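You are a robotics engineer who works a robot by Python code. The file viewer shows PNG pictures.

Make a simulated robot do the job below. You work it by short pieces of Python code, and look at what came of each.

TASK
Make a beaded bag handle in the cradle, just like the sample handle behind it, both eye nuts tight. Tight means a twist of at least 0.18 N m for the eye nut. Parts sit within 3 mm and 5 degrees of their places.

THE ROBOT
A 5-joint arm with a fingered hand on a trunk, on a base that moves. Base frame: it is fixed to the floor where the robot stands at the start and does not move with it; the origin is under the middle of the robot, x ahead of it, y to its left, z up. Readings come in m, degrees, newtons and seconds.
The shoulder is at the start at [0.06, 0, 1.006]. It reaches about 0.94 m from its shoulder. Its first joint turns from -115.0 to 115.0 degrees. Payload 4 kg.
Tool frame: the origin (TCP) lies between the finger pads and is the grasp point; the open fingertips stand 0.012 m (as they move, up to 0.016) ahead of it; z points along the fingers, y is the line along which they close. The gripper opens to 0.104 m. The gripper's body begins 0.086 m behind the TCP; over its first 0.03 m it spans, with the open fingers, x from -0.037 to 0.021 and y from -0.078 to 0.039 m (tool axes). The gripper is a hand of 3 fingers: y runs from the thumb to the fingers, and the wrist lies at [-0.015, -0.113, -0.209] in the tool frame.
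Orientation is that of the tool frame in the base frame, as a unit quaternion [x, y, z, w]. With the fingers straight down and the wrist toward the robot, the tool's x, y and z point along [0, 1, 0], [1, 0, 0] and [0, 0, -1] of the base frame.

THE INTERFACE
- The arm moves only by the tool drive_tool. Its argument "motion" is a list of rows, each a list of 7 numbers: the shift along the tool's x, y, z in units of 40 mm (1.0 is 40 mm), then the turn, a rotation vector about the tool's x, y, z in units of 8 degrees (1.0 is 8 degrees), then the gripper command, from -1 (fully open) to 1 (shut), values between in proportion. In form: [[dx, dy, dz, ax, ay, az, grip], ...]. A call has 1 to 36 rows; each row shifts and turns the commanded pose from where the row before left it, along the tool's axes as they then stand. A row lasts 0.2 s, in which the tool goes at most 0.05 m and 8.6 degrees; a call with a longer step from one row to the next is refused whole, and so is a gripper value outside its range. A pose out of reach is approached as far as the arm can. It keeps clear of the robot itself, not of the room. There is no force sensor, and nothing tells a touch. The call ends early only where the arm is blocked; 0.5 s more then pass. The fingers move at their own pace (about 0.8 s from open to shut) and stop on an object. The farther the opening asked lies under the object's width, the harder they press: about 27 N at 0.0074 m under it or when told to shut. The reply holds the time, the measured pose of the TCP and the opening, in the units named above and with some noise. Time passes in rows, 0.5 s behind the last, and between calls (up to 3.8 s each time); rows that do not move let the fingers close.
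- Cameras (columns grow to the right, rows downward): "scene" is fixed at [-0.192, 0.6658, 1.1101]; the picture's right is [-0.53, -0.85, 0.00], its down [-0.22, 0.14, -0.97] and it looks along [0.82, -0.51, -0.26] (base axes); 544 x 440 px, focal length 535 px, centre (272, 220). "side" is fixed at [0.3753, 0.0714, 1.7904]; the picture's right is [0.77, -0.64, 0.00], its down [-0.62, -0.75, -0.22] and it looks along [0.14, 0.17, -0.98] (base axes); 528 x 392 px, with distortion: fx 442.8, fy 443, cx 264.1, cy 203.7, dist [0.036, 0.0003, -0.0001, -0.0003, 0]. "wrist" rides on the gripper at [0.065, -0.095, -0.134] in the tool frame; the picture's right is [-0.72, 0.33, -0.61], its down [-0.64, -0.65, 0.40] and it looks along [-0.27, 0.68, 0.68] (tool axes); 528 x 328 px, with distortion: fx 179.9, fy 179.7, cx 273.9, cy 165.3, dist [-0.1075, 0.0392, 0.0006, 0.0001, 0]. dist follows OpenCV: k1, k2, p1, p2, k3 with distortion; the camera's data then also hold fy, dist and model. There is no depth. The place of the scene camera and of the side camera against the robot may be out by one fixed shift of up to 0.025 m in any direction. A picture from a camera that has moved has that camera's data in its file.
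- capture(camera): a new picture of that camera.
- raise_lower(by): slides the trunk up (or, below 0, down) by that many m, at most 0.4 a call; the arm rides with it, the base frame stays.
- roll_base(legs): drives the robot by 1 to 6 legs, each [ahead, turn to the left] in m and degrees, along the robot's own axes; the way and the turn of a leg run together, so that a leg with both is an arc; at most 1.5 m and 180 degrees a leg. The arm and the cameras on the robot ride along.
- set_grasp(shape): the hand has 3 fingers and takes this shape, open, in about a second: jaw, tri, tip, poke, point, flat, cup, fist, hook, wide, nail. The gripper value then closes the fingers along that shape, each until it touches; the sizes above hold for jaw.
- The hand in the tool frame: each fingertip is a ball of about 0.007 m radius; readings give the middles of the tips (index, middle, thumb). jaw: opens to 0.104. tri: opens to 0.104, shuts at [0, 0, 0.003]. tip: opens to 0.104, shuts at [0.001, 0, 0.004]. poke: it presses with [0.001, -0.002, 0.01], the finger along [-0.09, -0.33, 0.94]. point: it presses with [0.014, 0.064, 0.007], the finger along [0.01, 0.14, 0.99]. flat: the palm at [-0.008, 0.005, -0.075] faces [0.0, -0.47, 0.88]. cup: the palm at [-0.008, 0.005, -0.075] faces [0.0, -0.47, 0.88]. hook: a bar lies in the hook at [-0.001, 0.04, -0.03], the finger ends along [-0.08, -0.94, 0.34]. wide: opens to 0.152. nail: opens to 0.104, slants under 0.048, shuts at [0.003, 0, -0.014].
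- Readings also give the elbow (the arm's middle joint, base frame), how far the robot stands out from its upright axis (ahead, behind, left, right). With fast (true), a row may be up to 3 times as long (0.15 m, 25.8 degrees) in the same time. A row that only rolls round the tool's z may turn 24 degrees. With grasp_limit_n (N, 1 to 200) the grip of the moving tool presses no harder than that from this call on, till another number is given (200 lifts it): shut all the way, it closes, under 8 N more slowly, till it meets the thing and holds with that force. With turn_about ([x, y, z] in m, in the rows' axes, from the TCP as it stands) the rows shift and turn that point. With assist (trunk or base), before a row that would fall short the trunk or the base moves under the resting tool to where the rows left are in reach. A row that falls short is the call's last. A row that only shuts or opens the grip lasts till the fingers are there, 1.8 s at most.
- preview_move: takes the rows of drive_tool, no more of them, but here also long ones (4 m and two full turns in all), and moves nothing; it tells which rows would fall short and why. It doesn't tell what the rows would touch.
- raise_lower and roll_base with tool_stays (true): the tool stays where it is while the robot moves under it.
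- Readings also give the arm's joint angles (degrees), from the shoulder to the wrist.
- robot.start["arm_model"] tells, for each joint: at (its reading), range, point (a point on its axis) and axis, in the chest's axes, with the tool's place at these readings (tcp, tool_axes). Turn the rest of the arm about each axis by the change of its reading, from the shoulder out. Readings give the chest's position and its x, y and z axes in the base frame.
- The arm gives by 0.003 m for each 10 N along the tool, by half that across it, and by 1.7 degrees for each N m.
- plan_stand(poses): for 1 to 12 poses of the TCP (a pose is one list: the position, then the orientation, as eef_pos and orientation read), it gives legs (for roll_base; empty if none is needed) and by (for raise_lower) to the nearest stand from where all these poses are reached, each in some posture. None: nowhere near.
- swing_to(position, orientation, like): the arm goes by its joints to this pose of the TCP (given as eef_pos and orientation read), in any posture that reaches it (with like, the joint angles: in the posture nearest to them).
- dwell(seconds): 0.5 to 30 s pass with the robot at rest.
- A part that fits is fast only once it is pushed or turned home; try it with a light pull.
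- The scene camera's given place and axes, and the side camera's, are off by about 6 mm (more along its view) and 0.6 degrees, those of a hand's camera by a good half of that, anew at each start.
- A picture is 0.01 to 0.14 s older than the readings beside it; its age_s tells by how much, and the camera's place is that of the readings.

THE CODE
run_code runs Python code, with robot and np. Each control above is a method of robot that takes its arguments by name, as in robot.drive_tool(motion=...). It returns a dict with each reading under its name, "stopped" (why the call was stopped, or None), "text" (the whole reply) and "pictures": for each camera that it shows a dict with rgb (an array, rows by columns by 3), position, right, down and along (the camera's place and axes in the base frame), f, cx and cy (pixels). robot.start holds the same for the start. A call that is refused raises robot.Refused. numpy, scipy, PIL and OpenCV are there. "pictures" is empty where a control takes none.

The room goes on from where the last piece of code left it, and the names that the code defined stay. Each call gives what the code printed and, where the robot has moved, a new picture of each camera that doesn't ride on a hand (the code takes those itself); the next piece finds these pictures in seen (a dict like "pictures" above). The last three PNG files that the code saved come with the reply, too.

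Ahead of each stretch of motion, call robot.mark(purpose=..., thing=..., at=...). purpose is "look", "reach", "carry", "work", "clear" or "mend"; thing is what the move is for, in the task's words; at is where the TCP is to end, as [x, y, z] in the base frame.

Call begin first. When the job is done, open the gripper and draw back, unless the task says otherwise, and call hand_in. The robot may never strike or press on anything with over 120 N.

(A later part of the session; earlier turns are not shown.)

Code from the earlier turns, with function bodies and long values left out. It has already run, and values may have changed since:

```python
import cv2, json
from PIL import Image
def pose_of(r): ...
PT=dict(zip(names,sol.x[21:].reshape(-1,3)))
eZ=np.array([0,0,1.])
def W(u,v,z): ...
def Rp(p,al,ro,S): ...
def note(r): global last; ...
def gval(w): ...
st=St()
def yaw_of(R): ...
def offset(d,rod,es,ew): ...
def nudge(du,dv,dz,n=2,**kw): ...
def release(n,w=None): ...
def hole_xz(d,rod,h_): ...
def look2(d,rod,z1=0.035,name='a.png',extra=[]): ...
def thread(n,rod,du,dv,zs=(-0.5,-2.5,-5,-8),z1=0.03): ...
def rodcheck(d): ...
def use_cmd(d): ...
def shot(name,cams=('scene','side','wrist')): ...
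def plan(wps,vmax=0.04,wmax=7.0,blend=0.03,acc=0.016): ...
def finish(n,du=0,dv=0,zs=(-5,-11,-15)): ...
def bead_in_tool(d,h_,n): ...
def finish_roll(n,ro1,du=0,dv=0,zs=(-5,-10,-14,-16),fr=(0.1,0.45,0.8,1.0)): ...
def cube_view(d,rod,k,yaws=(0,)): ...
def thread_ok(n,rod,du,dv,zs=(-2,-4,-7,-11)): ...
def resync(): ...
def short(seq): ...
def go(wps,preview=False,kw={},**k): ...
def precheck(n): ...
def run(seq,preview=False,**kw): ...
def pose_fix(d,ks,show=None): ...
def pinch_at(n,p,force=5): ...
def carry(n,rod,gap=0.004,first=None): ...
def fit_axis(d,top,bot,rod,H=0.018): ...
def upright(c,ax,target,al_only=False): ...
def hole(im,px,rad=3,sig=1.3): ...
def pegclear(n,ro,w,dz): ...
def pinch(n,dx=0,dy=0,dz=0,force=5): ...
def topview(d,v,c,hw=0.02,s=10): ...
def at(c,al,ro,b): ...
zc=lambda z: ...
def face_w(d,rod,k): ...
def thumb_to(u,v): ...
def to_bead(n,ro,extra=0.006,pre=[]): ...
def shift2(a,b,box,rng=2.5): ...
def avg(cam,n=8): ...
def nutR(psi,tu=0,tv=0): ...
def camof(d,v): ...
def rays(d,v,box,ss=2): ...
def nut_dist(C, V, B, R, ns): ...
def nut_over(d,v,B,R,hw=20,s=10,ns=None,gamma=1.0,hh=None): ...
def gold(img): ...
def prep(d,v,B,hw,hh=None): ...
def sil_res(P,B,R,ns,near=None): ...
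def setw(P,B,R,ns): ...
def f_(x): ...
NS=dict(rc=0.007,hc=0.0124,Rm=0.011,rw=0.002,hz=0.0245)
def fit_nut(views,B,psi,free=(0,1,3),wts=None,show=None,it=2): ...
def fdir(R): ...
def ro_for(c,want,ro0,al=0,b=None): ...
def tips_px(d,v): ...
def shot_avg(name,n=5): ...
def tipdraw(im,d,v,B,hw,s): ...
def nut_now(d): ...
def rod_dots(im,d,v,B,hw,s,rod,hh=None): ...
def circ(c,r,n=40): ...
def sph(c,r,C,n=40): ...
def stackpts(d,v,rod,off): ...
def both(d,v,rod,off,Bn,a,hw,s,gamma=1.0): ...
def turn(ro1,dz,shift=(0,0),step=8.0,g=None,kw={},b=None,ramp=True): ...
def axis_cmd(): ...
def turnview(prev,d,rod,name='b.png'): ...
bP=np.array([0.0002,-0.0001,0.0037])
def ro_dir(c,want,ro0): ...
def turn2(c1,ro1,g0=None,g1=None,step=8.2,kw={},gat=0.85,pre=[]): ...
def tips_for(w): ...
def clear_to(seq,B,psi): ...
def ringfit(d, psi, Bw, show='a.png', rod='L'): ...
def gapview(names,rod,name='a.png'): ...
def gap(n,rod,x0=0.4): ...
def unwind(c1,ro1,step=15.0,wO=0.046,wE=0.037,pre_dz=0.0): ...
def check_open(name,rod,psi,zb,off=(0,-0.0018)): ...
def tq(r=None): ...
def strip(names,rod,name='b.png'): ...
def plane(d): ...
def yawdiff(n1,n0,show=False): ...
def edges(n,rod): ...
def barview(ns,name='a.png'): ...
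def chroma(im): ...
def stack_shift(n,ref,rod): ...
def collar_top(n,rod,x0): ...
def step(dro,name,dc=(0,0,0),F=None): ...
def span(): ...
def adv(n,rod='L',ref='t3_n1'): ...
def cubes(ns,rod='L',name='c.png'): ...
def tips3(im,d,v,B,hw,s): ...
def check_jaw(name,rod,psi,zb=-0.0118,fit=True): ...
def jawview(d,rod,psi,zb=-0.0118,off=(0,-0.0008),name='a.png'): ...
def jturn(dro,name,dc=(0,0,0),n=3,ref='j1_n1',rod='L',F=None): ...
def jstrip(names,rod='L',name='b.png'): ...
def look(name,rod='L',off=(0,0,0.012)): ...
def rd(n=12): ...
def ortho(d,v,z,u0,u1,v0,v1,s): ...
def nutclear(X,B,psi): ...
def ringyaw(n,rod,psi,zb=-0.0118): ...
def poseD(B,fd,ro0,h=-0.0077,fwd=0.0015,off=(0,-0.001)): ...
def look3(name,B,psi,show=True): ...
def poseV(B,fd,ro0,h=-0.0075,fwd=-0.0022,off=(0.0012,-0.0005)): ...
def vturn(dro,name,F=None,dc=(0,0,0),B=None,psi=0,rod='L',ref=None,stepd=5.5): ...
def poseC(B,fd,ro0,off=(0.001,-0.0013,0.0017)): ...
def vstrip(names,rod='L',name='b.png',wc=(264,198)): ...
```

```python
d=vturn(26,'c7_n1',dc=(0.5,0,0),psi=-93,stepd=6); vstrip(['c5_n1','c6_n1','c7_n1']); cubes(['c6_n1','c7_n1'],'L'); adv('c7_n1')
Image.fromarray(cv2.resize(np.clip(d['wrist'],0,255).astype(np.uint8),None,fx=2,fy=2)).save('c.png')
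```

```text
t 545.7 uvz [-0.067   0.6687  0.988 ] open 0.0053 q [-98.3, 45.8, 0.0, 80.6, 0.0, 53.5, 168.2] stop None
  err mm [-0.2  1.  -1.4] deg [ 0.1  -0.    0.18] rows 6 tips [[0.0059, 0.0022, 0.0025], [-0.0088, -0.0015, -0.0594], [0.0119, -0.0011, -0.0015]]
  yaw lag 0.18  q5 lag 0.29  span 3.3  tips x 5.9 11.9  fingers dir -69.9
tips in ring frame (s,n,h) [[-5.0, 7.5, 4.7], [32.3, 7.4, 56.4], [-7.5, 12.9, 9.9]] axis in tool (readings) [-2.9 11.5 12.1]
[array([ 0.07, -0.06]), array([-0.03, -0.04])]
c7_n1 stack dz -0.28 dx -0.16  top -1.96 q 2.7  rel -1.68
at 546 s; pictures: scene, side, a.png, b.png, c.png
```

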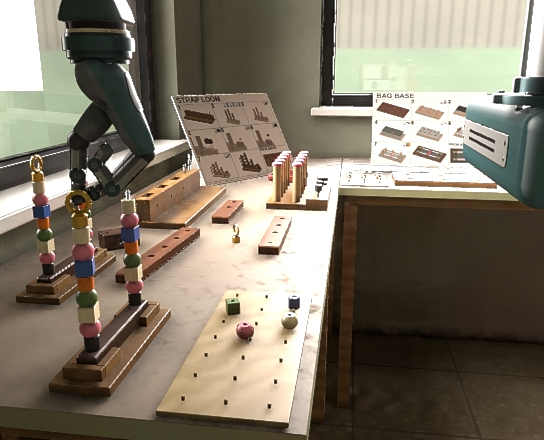

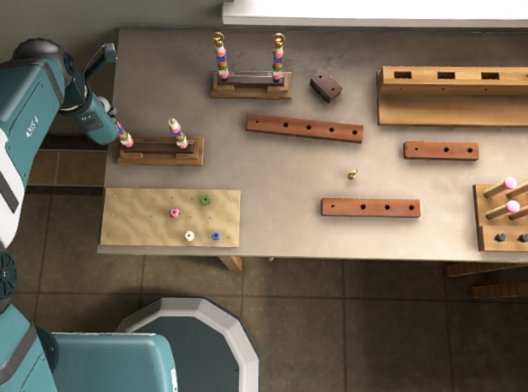

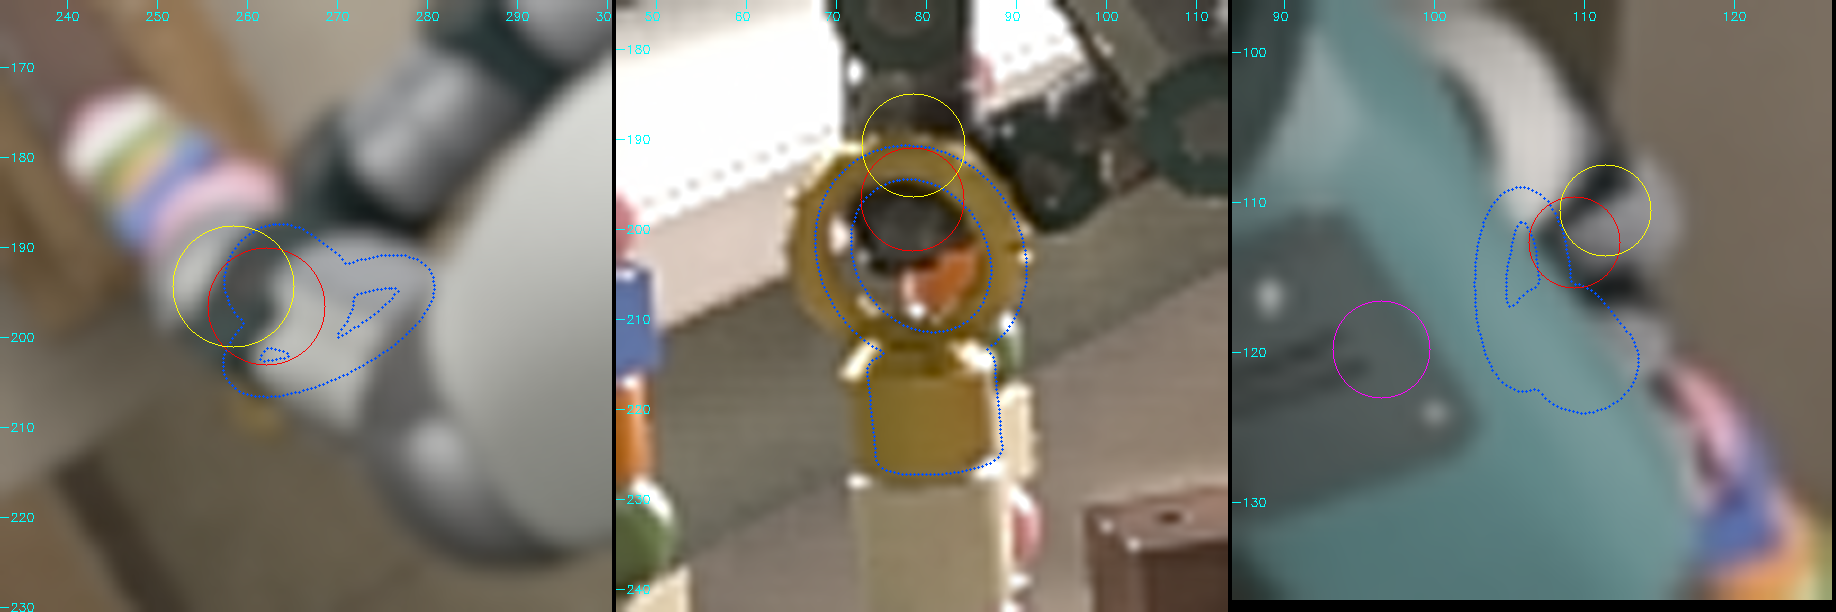

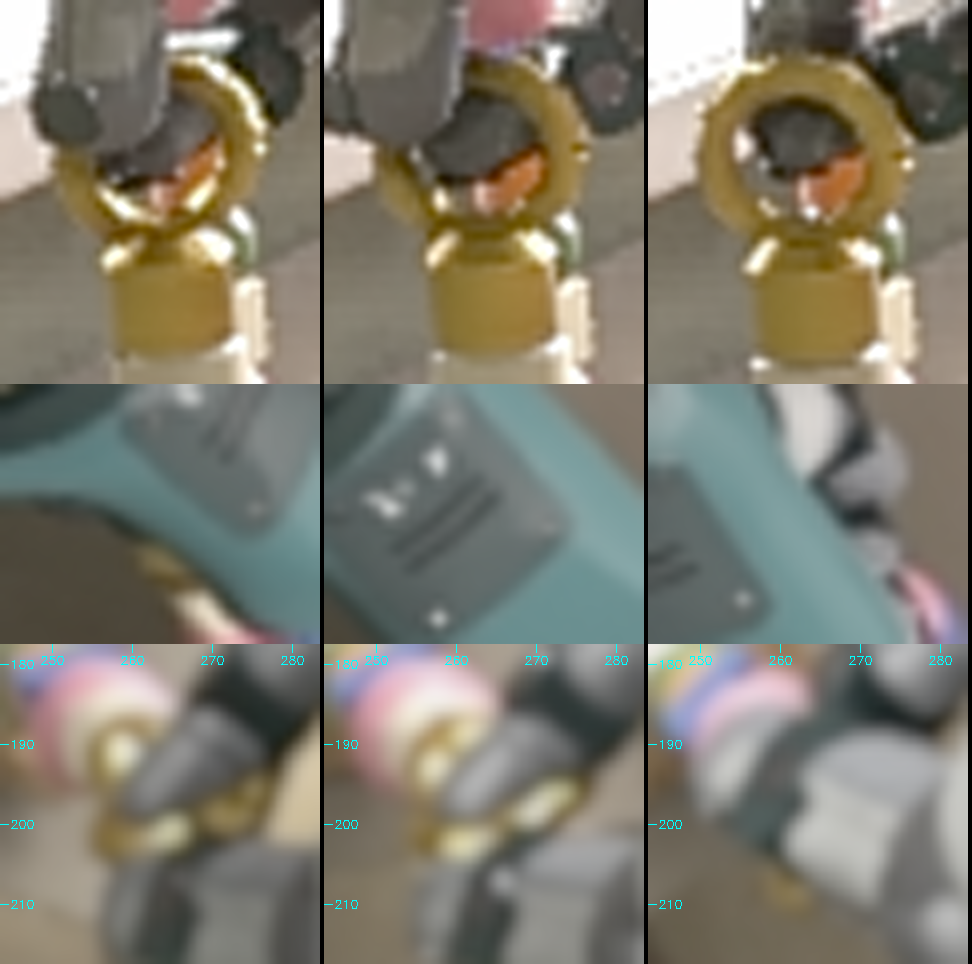

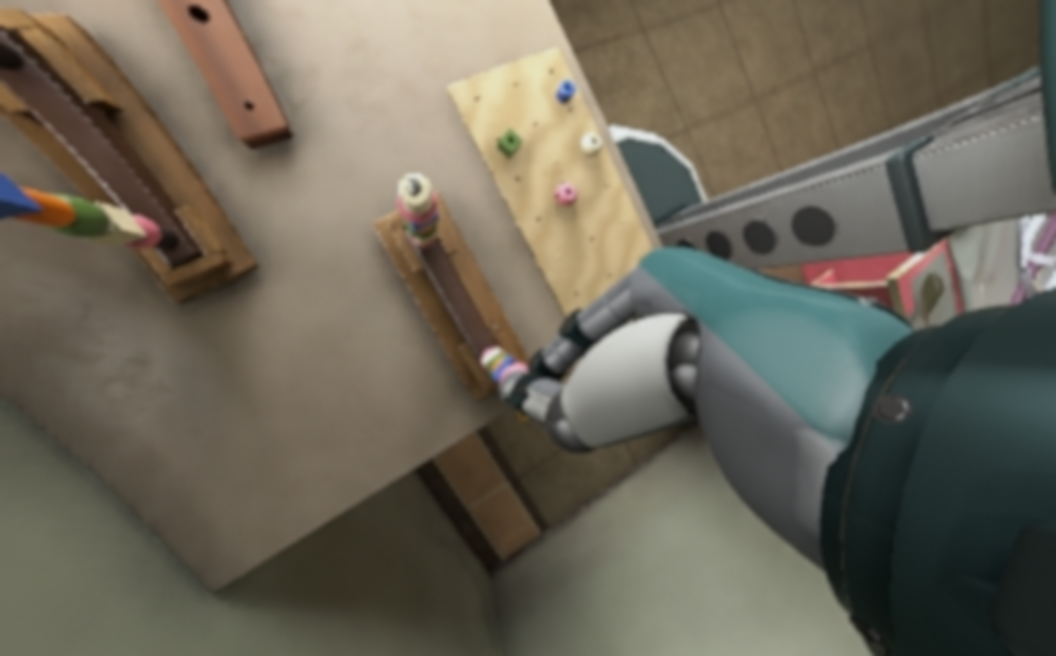

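```python
bC=np.array([-0.0007,0.0048,0.0039])
BL=PT['Lt']+W(-0.0005,-0.0006,-0.0119)
pC,roC=poseC(BL,165,-68,off=(0.001,-0.0011,0.0016)); RC=Rp(pC,0,roC,st.S); gO=gval(0.042)
def regrip(B,pC,roC,pre,gO=gval(0.042),up=0.030,stepd=16.0,psi=0,T_=None,go_=True,stop=0.0):
    # pre: first rows (already in free air at their end); then unwind above the ring and come down along the fingers
    p0,_,ro0,_=pre[-1]; RC=Rp(pC,0,roC,st.S); c0=p0+Rp(p0,0,ro0,st.S)@bP; pH=pC-RC[:,2]*0.016+eZ*(up-0.0128); c1=pH+RC@bP
    D=abs(roC-ro0); head=[0.4,0.8]; tail=[0.75,0.45,0.15]; n=max(0,int(np.ceil(D/stepd-sum(head)-sum(tail)))); w_=np.array(head+[1.0]*n+tail); f=np.cumsum(w_)/w_.sum()
    seq=list(pre)
    for x in f:
        c=c0+(c1-c0)*x; c[2]=c0[2]+(c1[2]-c0[2])*min(1,4*x); ro=ro0+(roC-ro0)*x; seq.append((at(c,0,ro,bP),0,ro,gO))
    pE=pC+eZ*stop
    seq+=[(pH+(pE-pH)*x,0,roC,gO) for x in(0.15,0.45,0.75,0.93,1.0)]
    w2=(1-gO)/2*0.104/2+0.007
    cl=[min(nutclear(p_+Rp(p_,0,ro,st.S)@t,B,psi) for t in(np.array([0.0005,w2,0.004]),np.array([0,-w2,0.003]))) for p_,al,ro,g_ in seq[len(pre):]]
    print('rows',len(seq),'clear',np.round(cl,0),short(seq))
    return seq
p0=st.p.copy(); n_=W(np.cos(np.radians(20)),np.sin(np.radians(20)),0)
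pre=[(p0+n_*0.003+eZ*0.001,0,st.ro,1.0),(p0+n_*0.008+eZ*0.009,0,st.ro,1.0),(p0+n_*0.009+eZ*0.020,0,st.ro,gval(0.02)),(p0+n_*0.007+eZ*0.028,0,st.ro,gO)]
seq=regrip(BL,pC,roC,pre,psi=-70,up=0.034); print(roC)
```

```text
rows 27 clear [11. 13. 15. 18. 19. 19. 19. 18. 17. 15. 13. 12. 12. 13. 15. 17. 18. 18.
 15. 11.  8.  4.  3.] None
-64.72404584896313
at 546 s; pictures: scene, side
```

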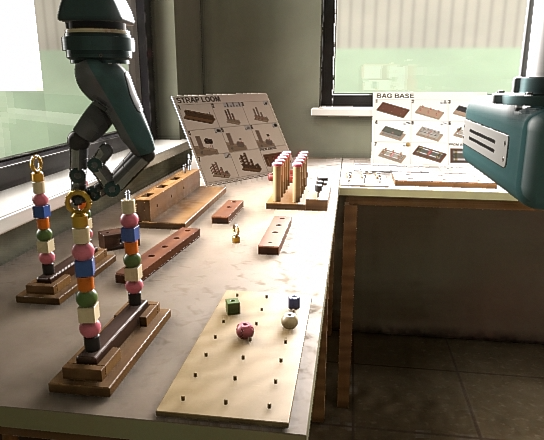

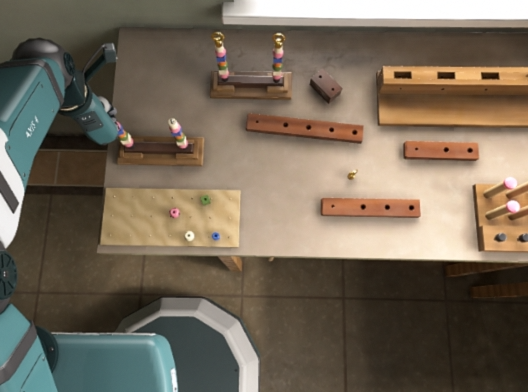

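```python
robot.mark(purpose='reach',thing='left eye nut',at=pC.tolist())
r=run(seq,fast=True)
d=look3('d0_n1',BL,-70)
Bf,a=fit_nut([(d,'wrist',24)],BL+W(0.001,-0.002,0.001),-70); print('ring centre in tool (wrist camera)',np.round(st.R.T@(Bf+eZ*NS['hz']-st.p)*1000,1),'readings',np.round(st.R.T@(BL+eZ*NS['hz']-pose_of(last)[0])*1000,1)); adv('d0_n1')
cubes(['c6_n1','c7_n1','d0_n1'],'L')
```

```text
t 551.6 uvz [-0.0682  0.6658  0.9845] open 0.0414 q [-100.0, 57.2, 0.0, 59.5, 0.0, 63.1, -65.0] stop None
  err mm [-1.3  0.8 -3. ] deg [0.21 0.14 0.32] rows 27 tips [[0.0003, 0.0284, 0.0036], [-0.0093, -0.0038, -0.0483], [-0.0004, -0.0287, 0.0037]]
tips in ring frame (s,n,h) [[-9.9, -16.6, -15.3], [-20.9, -15.6, 45.5], [15.7, 21.2, 19.0]] axis in tool (readings) [-1.1  8.9  9.8]
nut [-0.0678  0.6666  0.9563] yaw,tilt [-79.4   0.    0. ] mse 0.235
ring centre in tool (wrist camera) [-1.2  5.   4.5] readings [-1.1  3.8  3. ]
d0_n1 stack dz -0.37 dx -0.35  top 2.44 q 2.8  rel 2.81
at 552 s; pictures: scene, side, a.png, c.png
```

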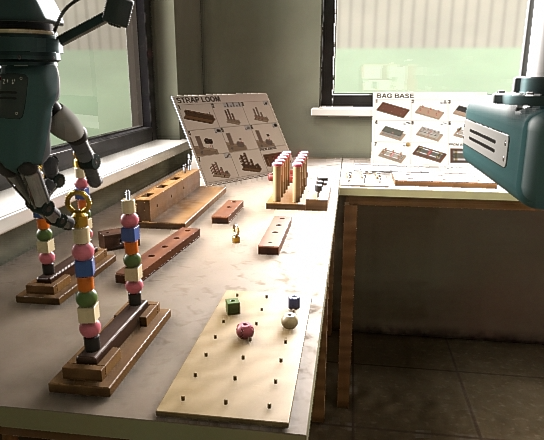

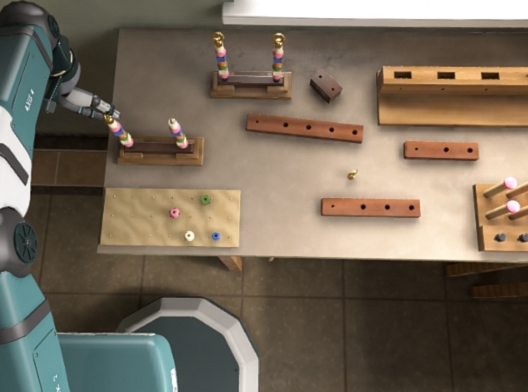

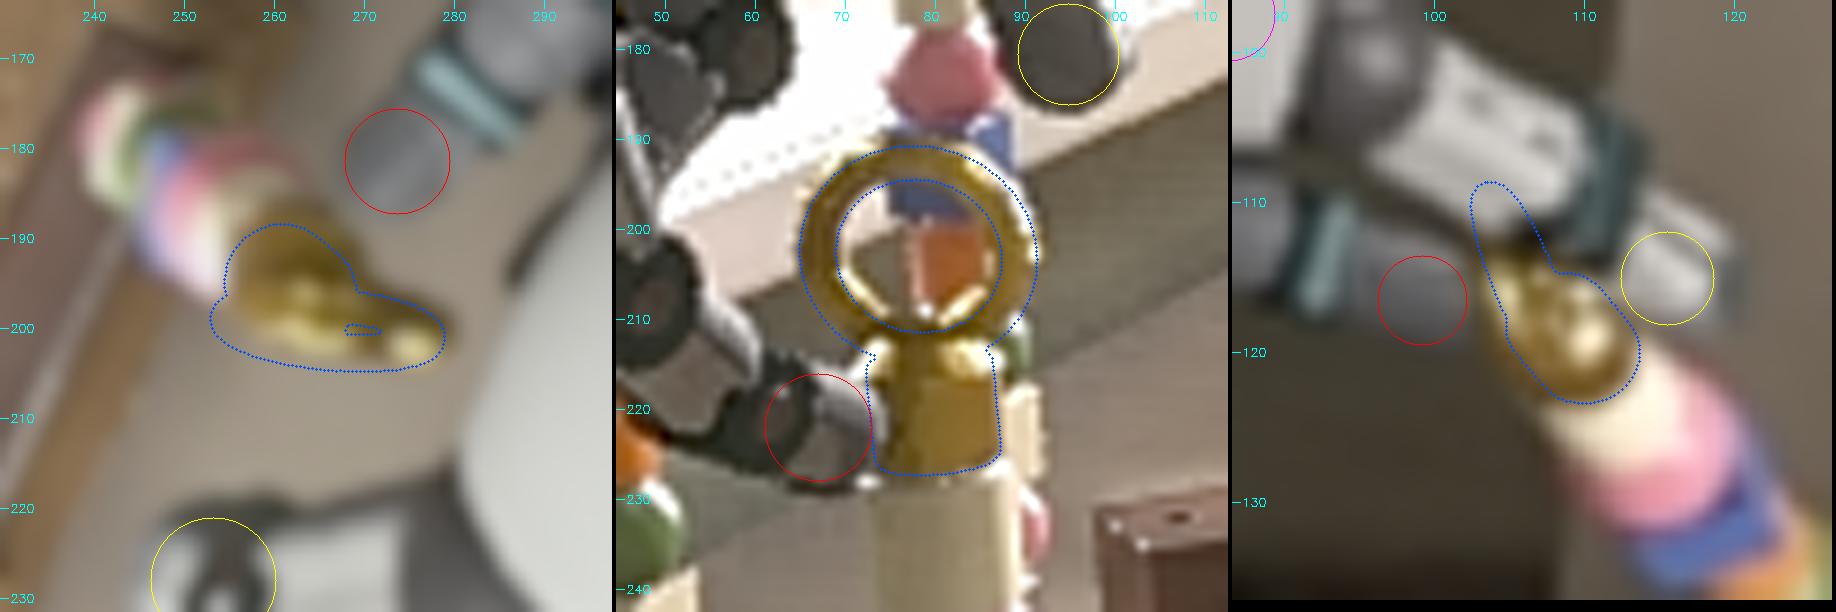

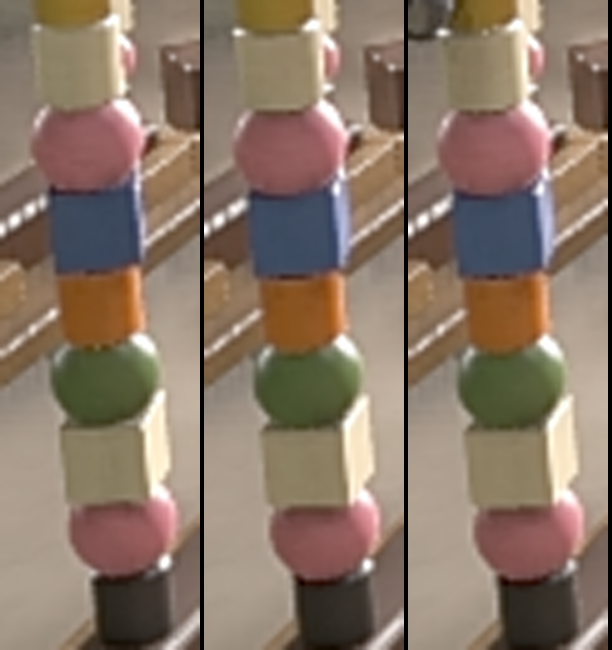

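```python
p0=st.p.copy(); robot.mark(purpose='work',thing='left eye nut',at=p0.tolist())
r=run([(p0+eZ*0.001,0,st.ro,gval(0.028)),(p0+eZ*0.0012,0,st.ro,gval(0.012)),(p0+eZ*0.001,0,st.ro,1.0)],grasp_limit_n=12); tq()
d=look3('d1_n1',BL,-79); print([np.round(stack_shift('d1_n1','u7_n1',r_),2) for r_ in 'LR']); vstrip(['d0_n1','d1_n1'])
```

```text
t 562.6 uvz [-0.0668  0.6661  0.9882] open 0.0218 q [-100.1, 57.2, 0.0, 59.1, 0.0, 63.5, -65.0] stop None
  err mm [ 0.1  1.1 -0.3] deg [ 0.25 -0.01  0.34] rows 3 tips [[0.0011, 0.0141, 0.0035], [-0.0078, -0.0045, -0.0532], [0.0011, -0.0153, 0.0019]]
  yaw lag 0.34  q5 lag 0.28  span 29.4  tips x 1.1 1.1  fingers dir 165.0
tips in ring frame (s,n,h) [[-1.5, -6.6, -2.9], [-18.0, -20.0, 53.5], [8.4, 13.6, 16.0]] axis in tool (readings) [-0.4 12.2 11.9]
[array([1.82, 5.48]), array([0.66, 5.4 ])]
at 576 s; pictures: scene, side, a.png, b.png
```

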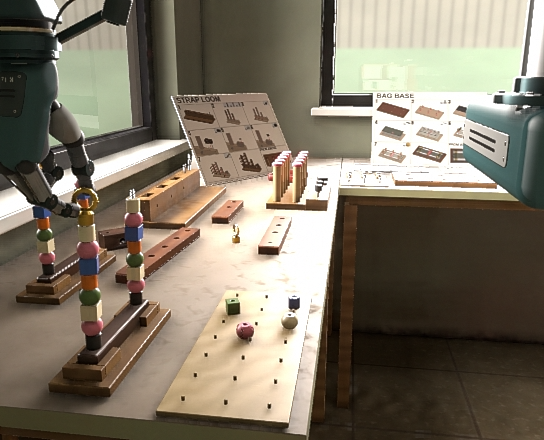

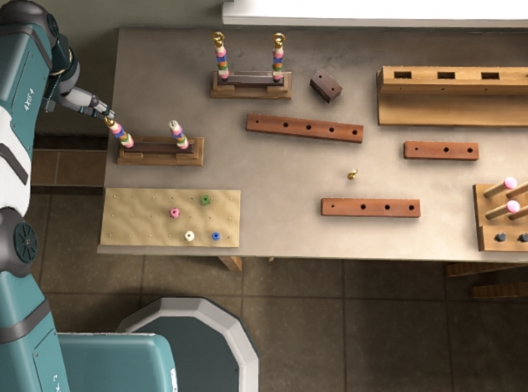

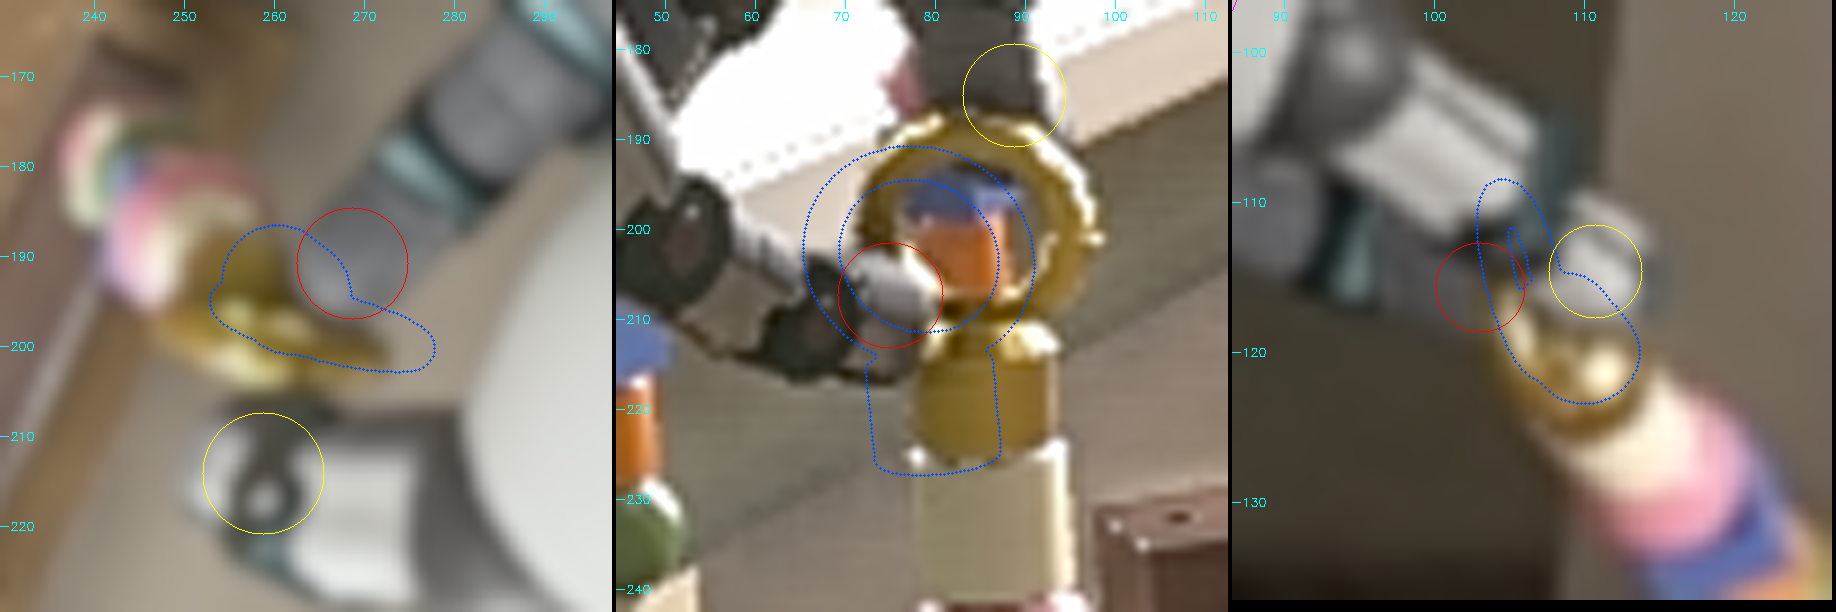

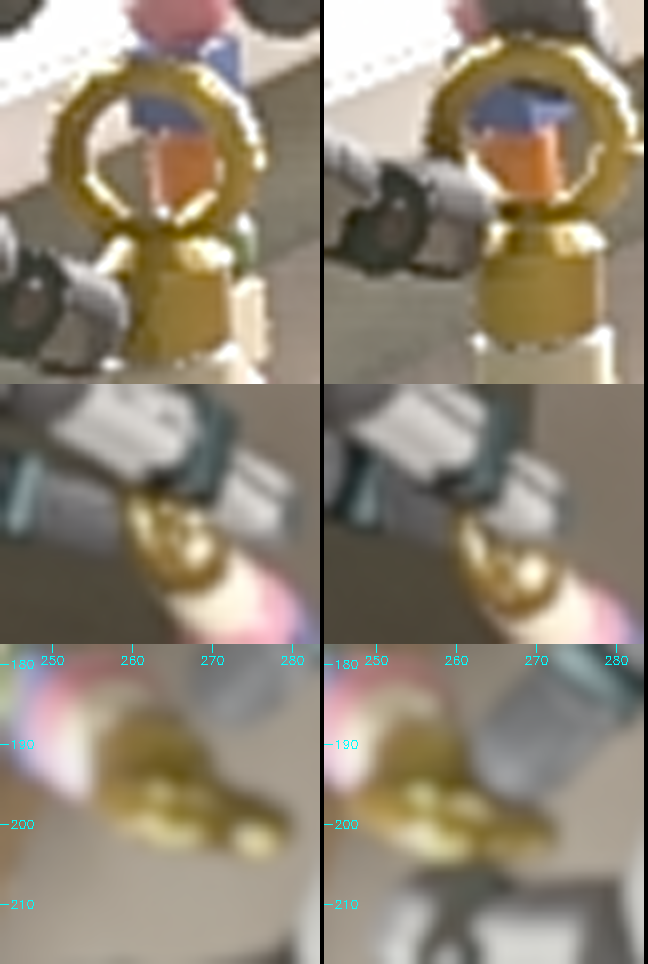

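```python
p0=st.p.copy(); robot.mark(purpose='mend',thing='left eye nut',at=(p0+eZ*0.0045).tolist()); g_=gval(0.026)
r=run([(p0,0,st.ro,g_),(p0+eZ*0.002,0,st.ro,g_),(p0+eZ*0.0045+W(0,0.0005,0),0,st.ro,g_)]); tq()
d=look3('d2_n1',BL,-79); print([np.round(stack_shift('d2_n1','u7_n1',r_),2) for r_ in 'LR']); vstrip(['d0_n1','d1_n1','d2_n1'])
Bf,a=fit_nut([(d,'wrist',24)],BL+W(0.001,-0.002,0.001),-79); print('ring centre in tool (wrist camera)',np.round(st.R.T@(Bf+eZ*NS['hz']-st.p)*1000,1),'readings',np.round(st.R.T@(BL+eZ*NS['hz']-pose_of(last)[0])*1000,1))
cubes(['d0_n1','d1_n1','d2_n1'],'L')
```

```text
t 577.9 uvz [-0.0677  0.6666  0.9909] open 0.0249 q [-100.0, 56.8, 0.0, 59.0, 0.0, 63.9, -65.0] stop None
  err mm [-0.9  1.1 -2.1] deg [ 0.25 -0.01  0.35] rows 3 tips [[-0.0002, 0.0211, 0.0041], [-0.0095, -0.0031, -0.0471], [-0.0007, -0.0206, 0.0038]]
  yaw lag 0.35  q5 lag 0.28  span 41.7  tips x -0.2 -0.7  fingers dir 165.0
tips in ring frame (s,n,h) [[-5.6, -11.6, -4.9], [-19.0, -17.8, 50.5], [8.4, 18.4, 20.4]] axis in tool (readings) [-0.2 13.  14.7]
[array([0.3 , 0.62]), array([0.17, 0.83])]
nut [-0.0666  0.6651  0.9563] yaw,tilt [-78.7   0.    0. ] mse 0.357
ring centre in tool (wrist camera) [0.3 7.  9.9] readings [-0.2  7.9  7.9]
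at 578 s; pictures: scene, side, a.png, b.png, c.png
```

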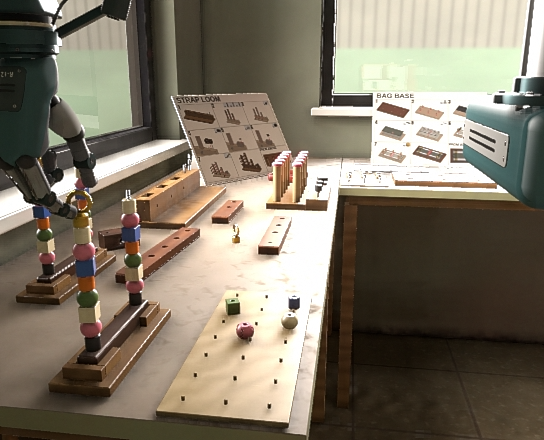

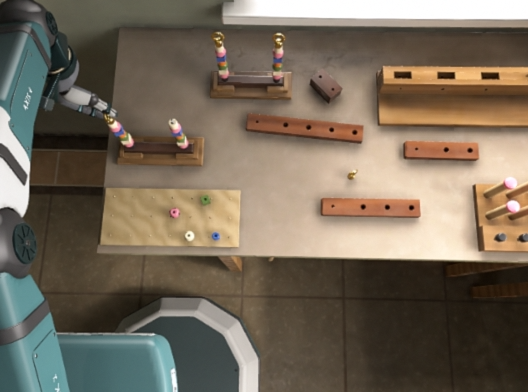

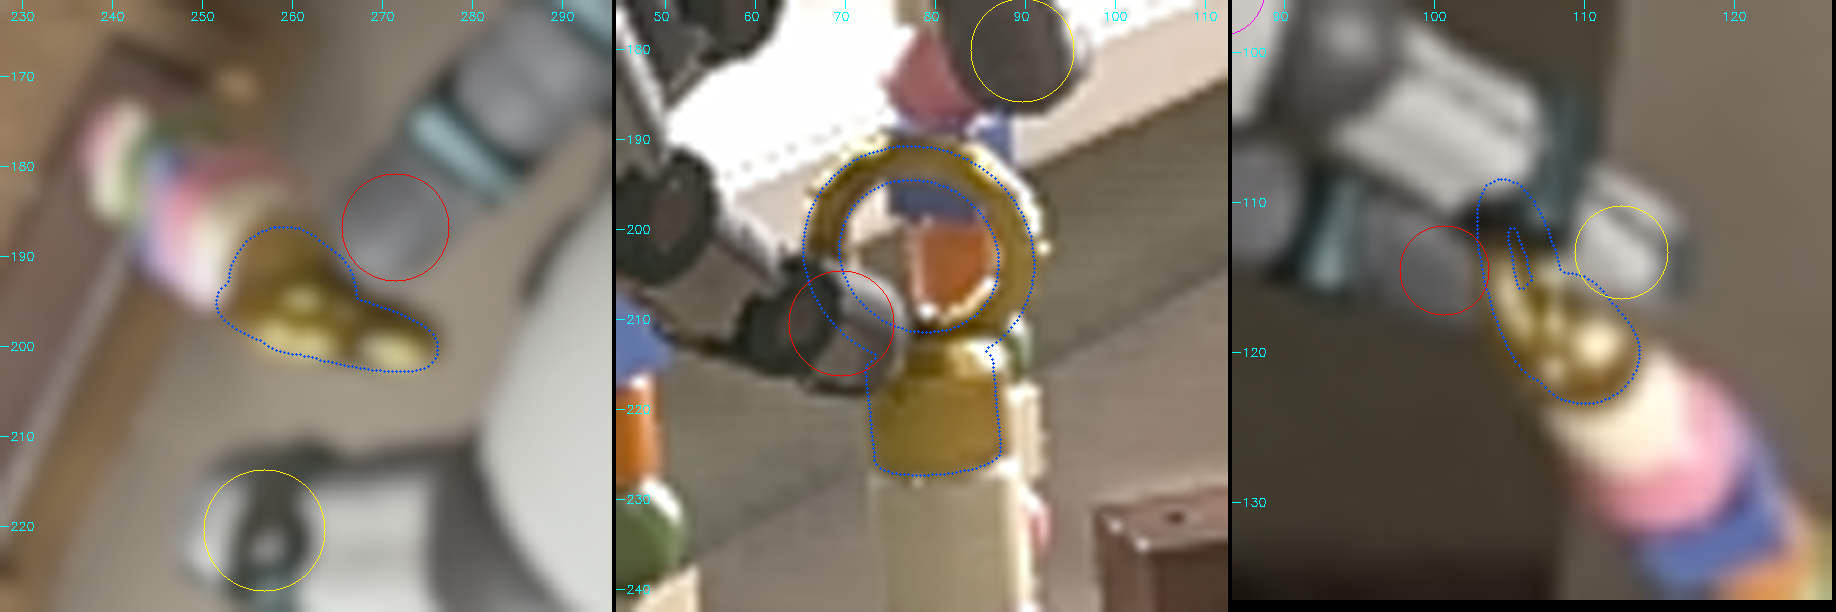

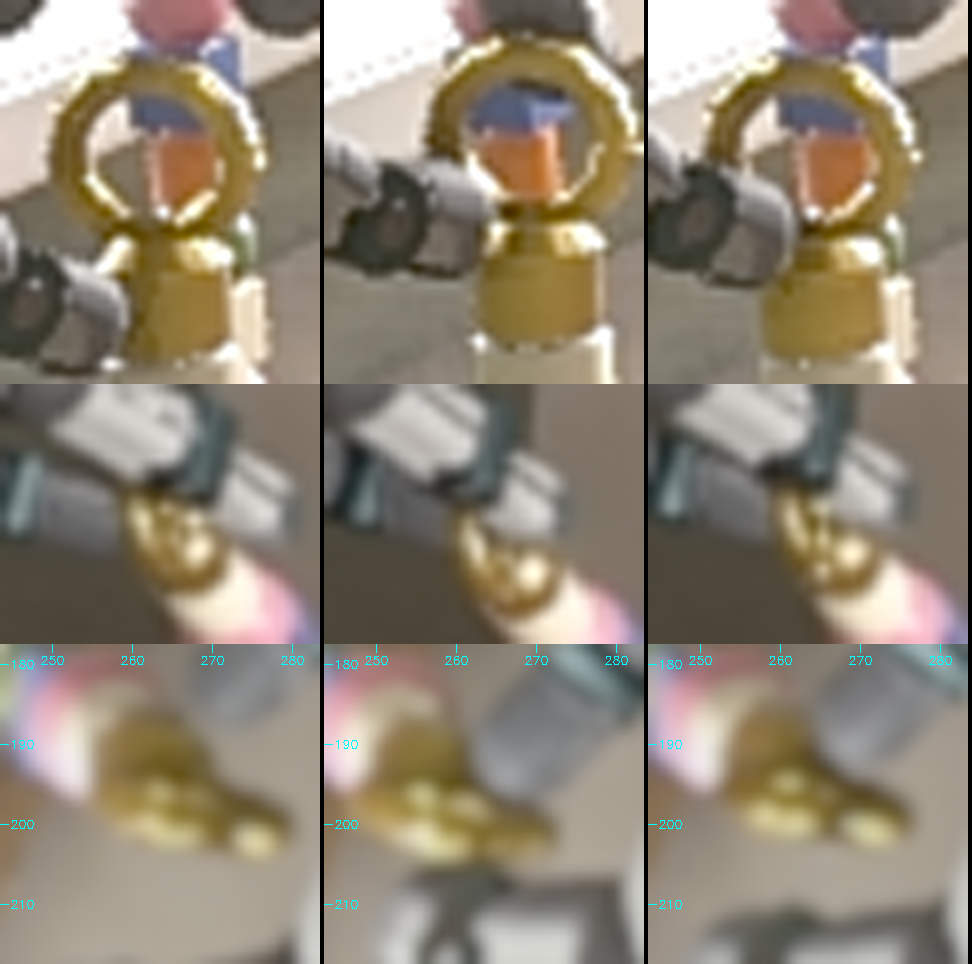

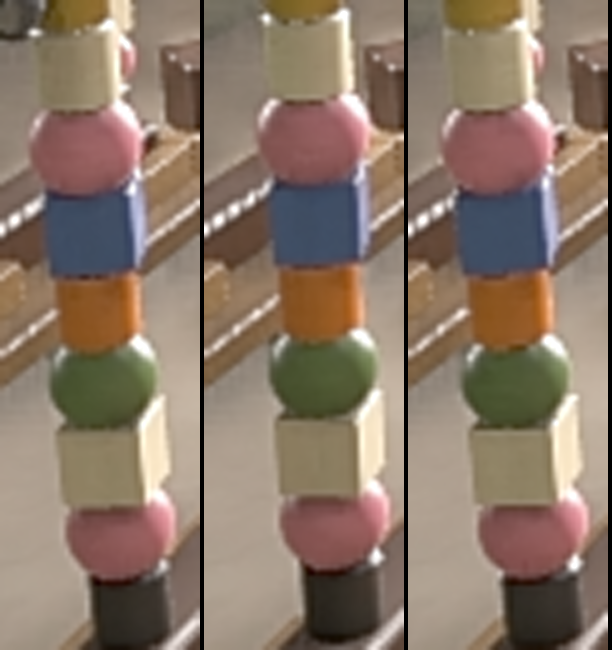

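```python
p0=st.p.copy(); p1=p0+W(0.0022,-0.0024,0); robot.mark(purpose='work',thing='left eye nut',at=(p1-eZ*0.0025).tolist())
seq=[(p0+(p1-p0)*0.7,0,st.ro,st.g),(p1,0,st.ro,gval(0.018)),(p1-eZ*0.0012,0,st.ro,gval(0.008)),(p1-eZ*0.0025,0,st.ro,1.0),(p1-eZ*0.0025,0,st.ro,1.0)]
r=run(seq,grasp_limit_n=10); tq()
d=look3('d3_n1',BL,-79); print([np.round(stack_shift('d3_n1','u7_n1',r_),2) for r_ in 'LR']); vstrip(['c1_n1','d2_n1','d3_n1'])
```

```text
t 579.4 uvz [-0.0668  0.6645  0.9898] open 0.0129 q [-99.9, 56.6, 0.0, 59.7, 0.0, 63.4, -64.6] stop None
  err mm [-2.2  1.3 -0.7] deg [0.3  0.   0.03] rows 5 tips [[-0.0004, 0.0187, 0.0056], [-0.0095, -0.0031, -0.0471], [-0.0001, -0.0101, 0.0031]]
  yaw lag 0.03  q5 lag -0.12  span 28.8  tips x -0.4 -0.1  fingers dir 164.8
tips in ring frame (s,n,h) [[-2.4, -8.5, -5.8], [-16.8, -17.3, 49.4], [7.4, 10.7, 13.6]] axis in tool (readings) [-2.  13.4 13. ]
[array([0.19, 1.86]), array([0.36, 2.25])]
at 579 s; pictures: scene, side, a.png, b.png
```

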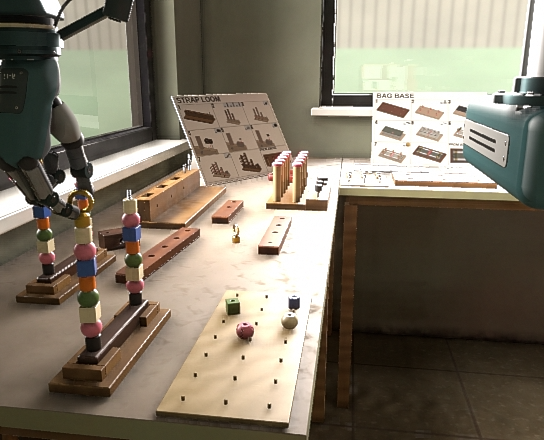

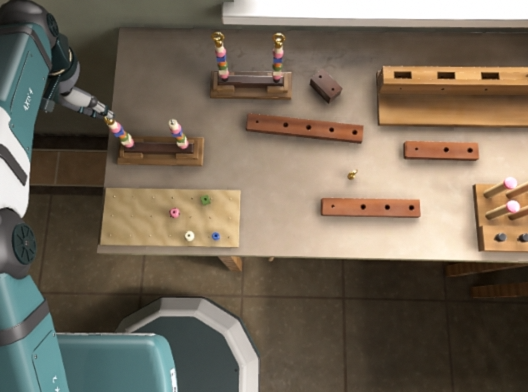

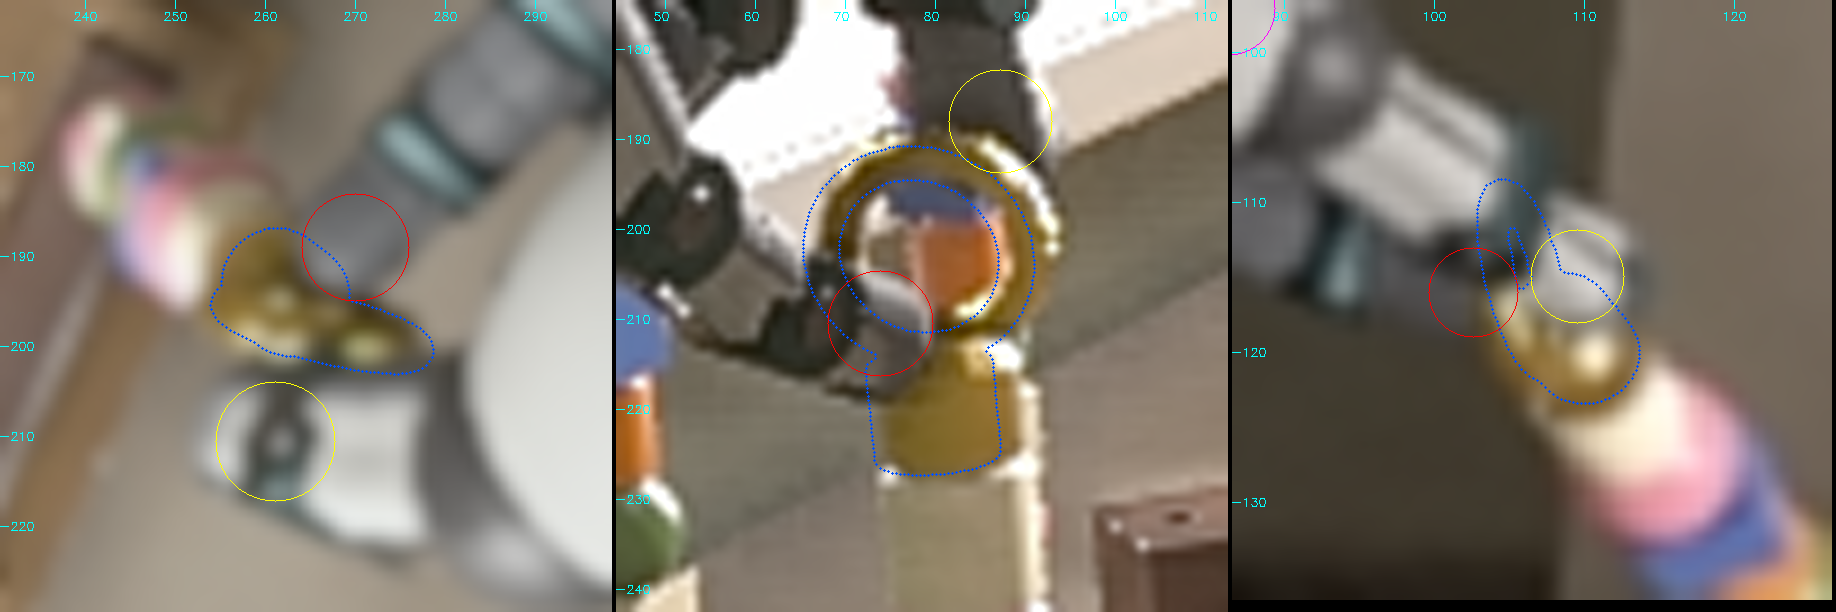

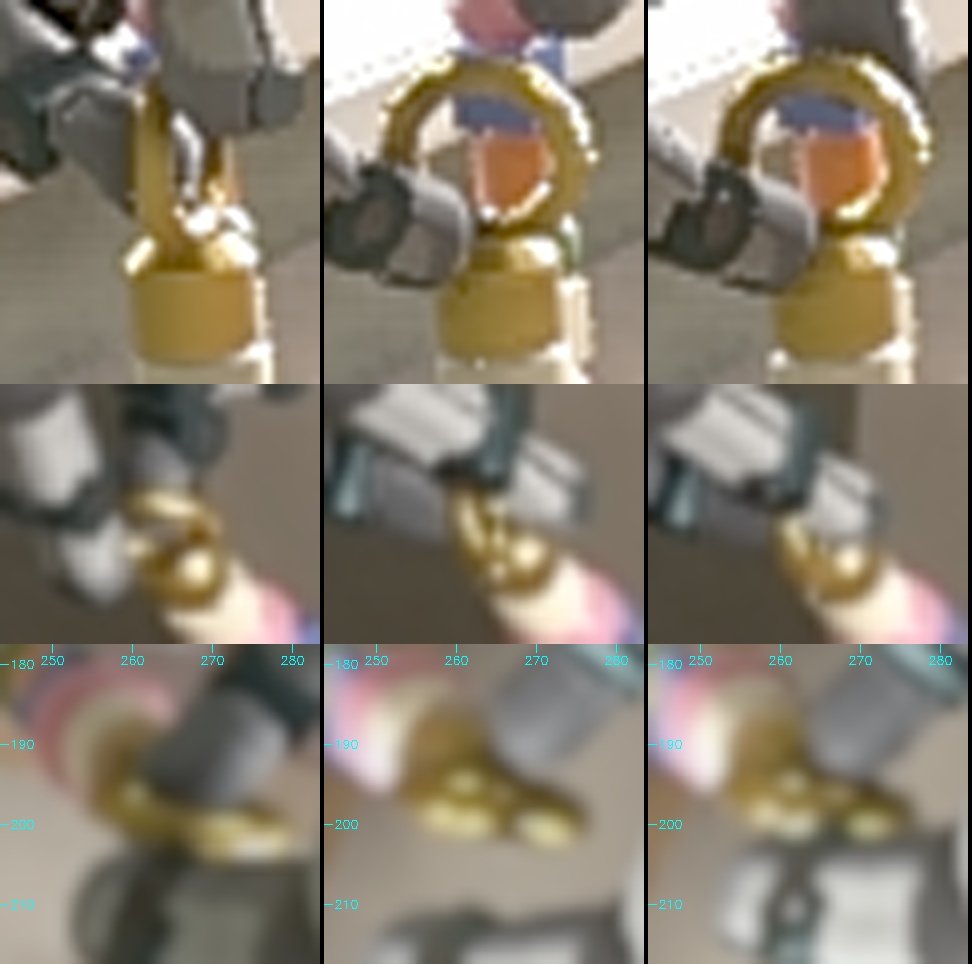

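```python
p0=st.p.copy(); fd_=W(np.cos(np.radians(165)),np.sin(np.radians(165)),0); g_=gval(0.017); p1=p0+eZ*0.0055+fd_*0.0025
robot.mark(purpose='mend',thing='left eye nut',at=p1.tolist())
r=run([(p0,0,st.ro,g_),(p0+(p1-p0)*0.5,0,st.ro,g_),(p1,0,st.ro,g_)]); tq()
d=look3('d4_n1',BL,-79); print([np.round(stack_shift('d4_n1','u7_n1',r_),2) for r_ in 'LR']); vstrip(['d2_n1','d3_n1','d4_n1'])
```

```text
t 580.7 uvz [-0.069   0.6663  0.9934] open 0.0181 q [-100.0, 56.5, 0.0, 59.4, 0.0, 63.9, -65.0] stop None
  err mm [-1.9  2.5 -2.6] deg [0.27 0.1  0.42] rows 3 tips [[0.0001, 0.0142, 0.0035], [-0.0095, -0.0031, -0.0471], [0.0, -0.0157, 0.0022]]
  yaw lag 0.42  q5 lag 0.28  span 29.9  tips x 0.1 0.0  fingers dir 165.0
tips in ring frame (s,n,h) [[-3.0, -8.4, 2.2], [-18.9, -19.2, 53.0], [7.0, 12.4, 21.2]] axis in tool (readings) [-0.9 13.5 17.4]
[array([0.9 , 1.81]), array([0.53, 1.88])]
at 581 s; pictures: scene, side, a.png, b.png
```

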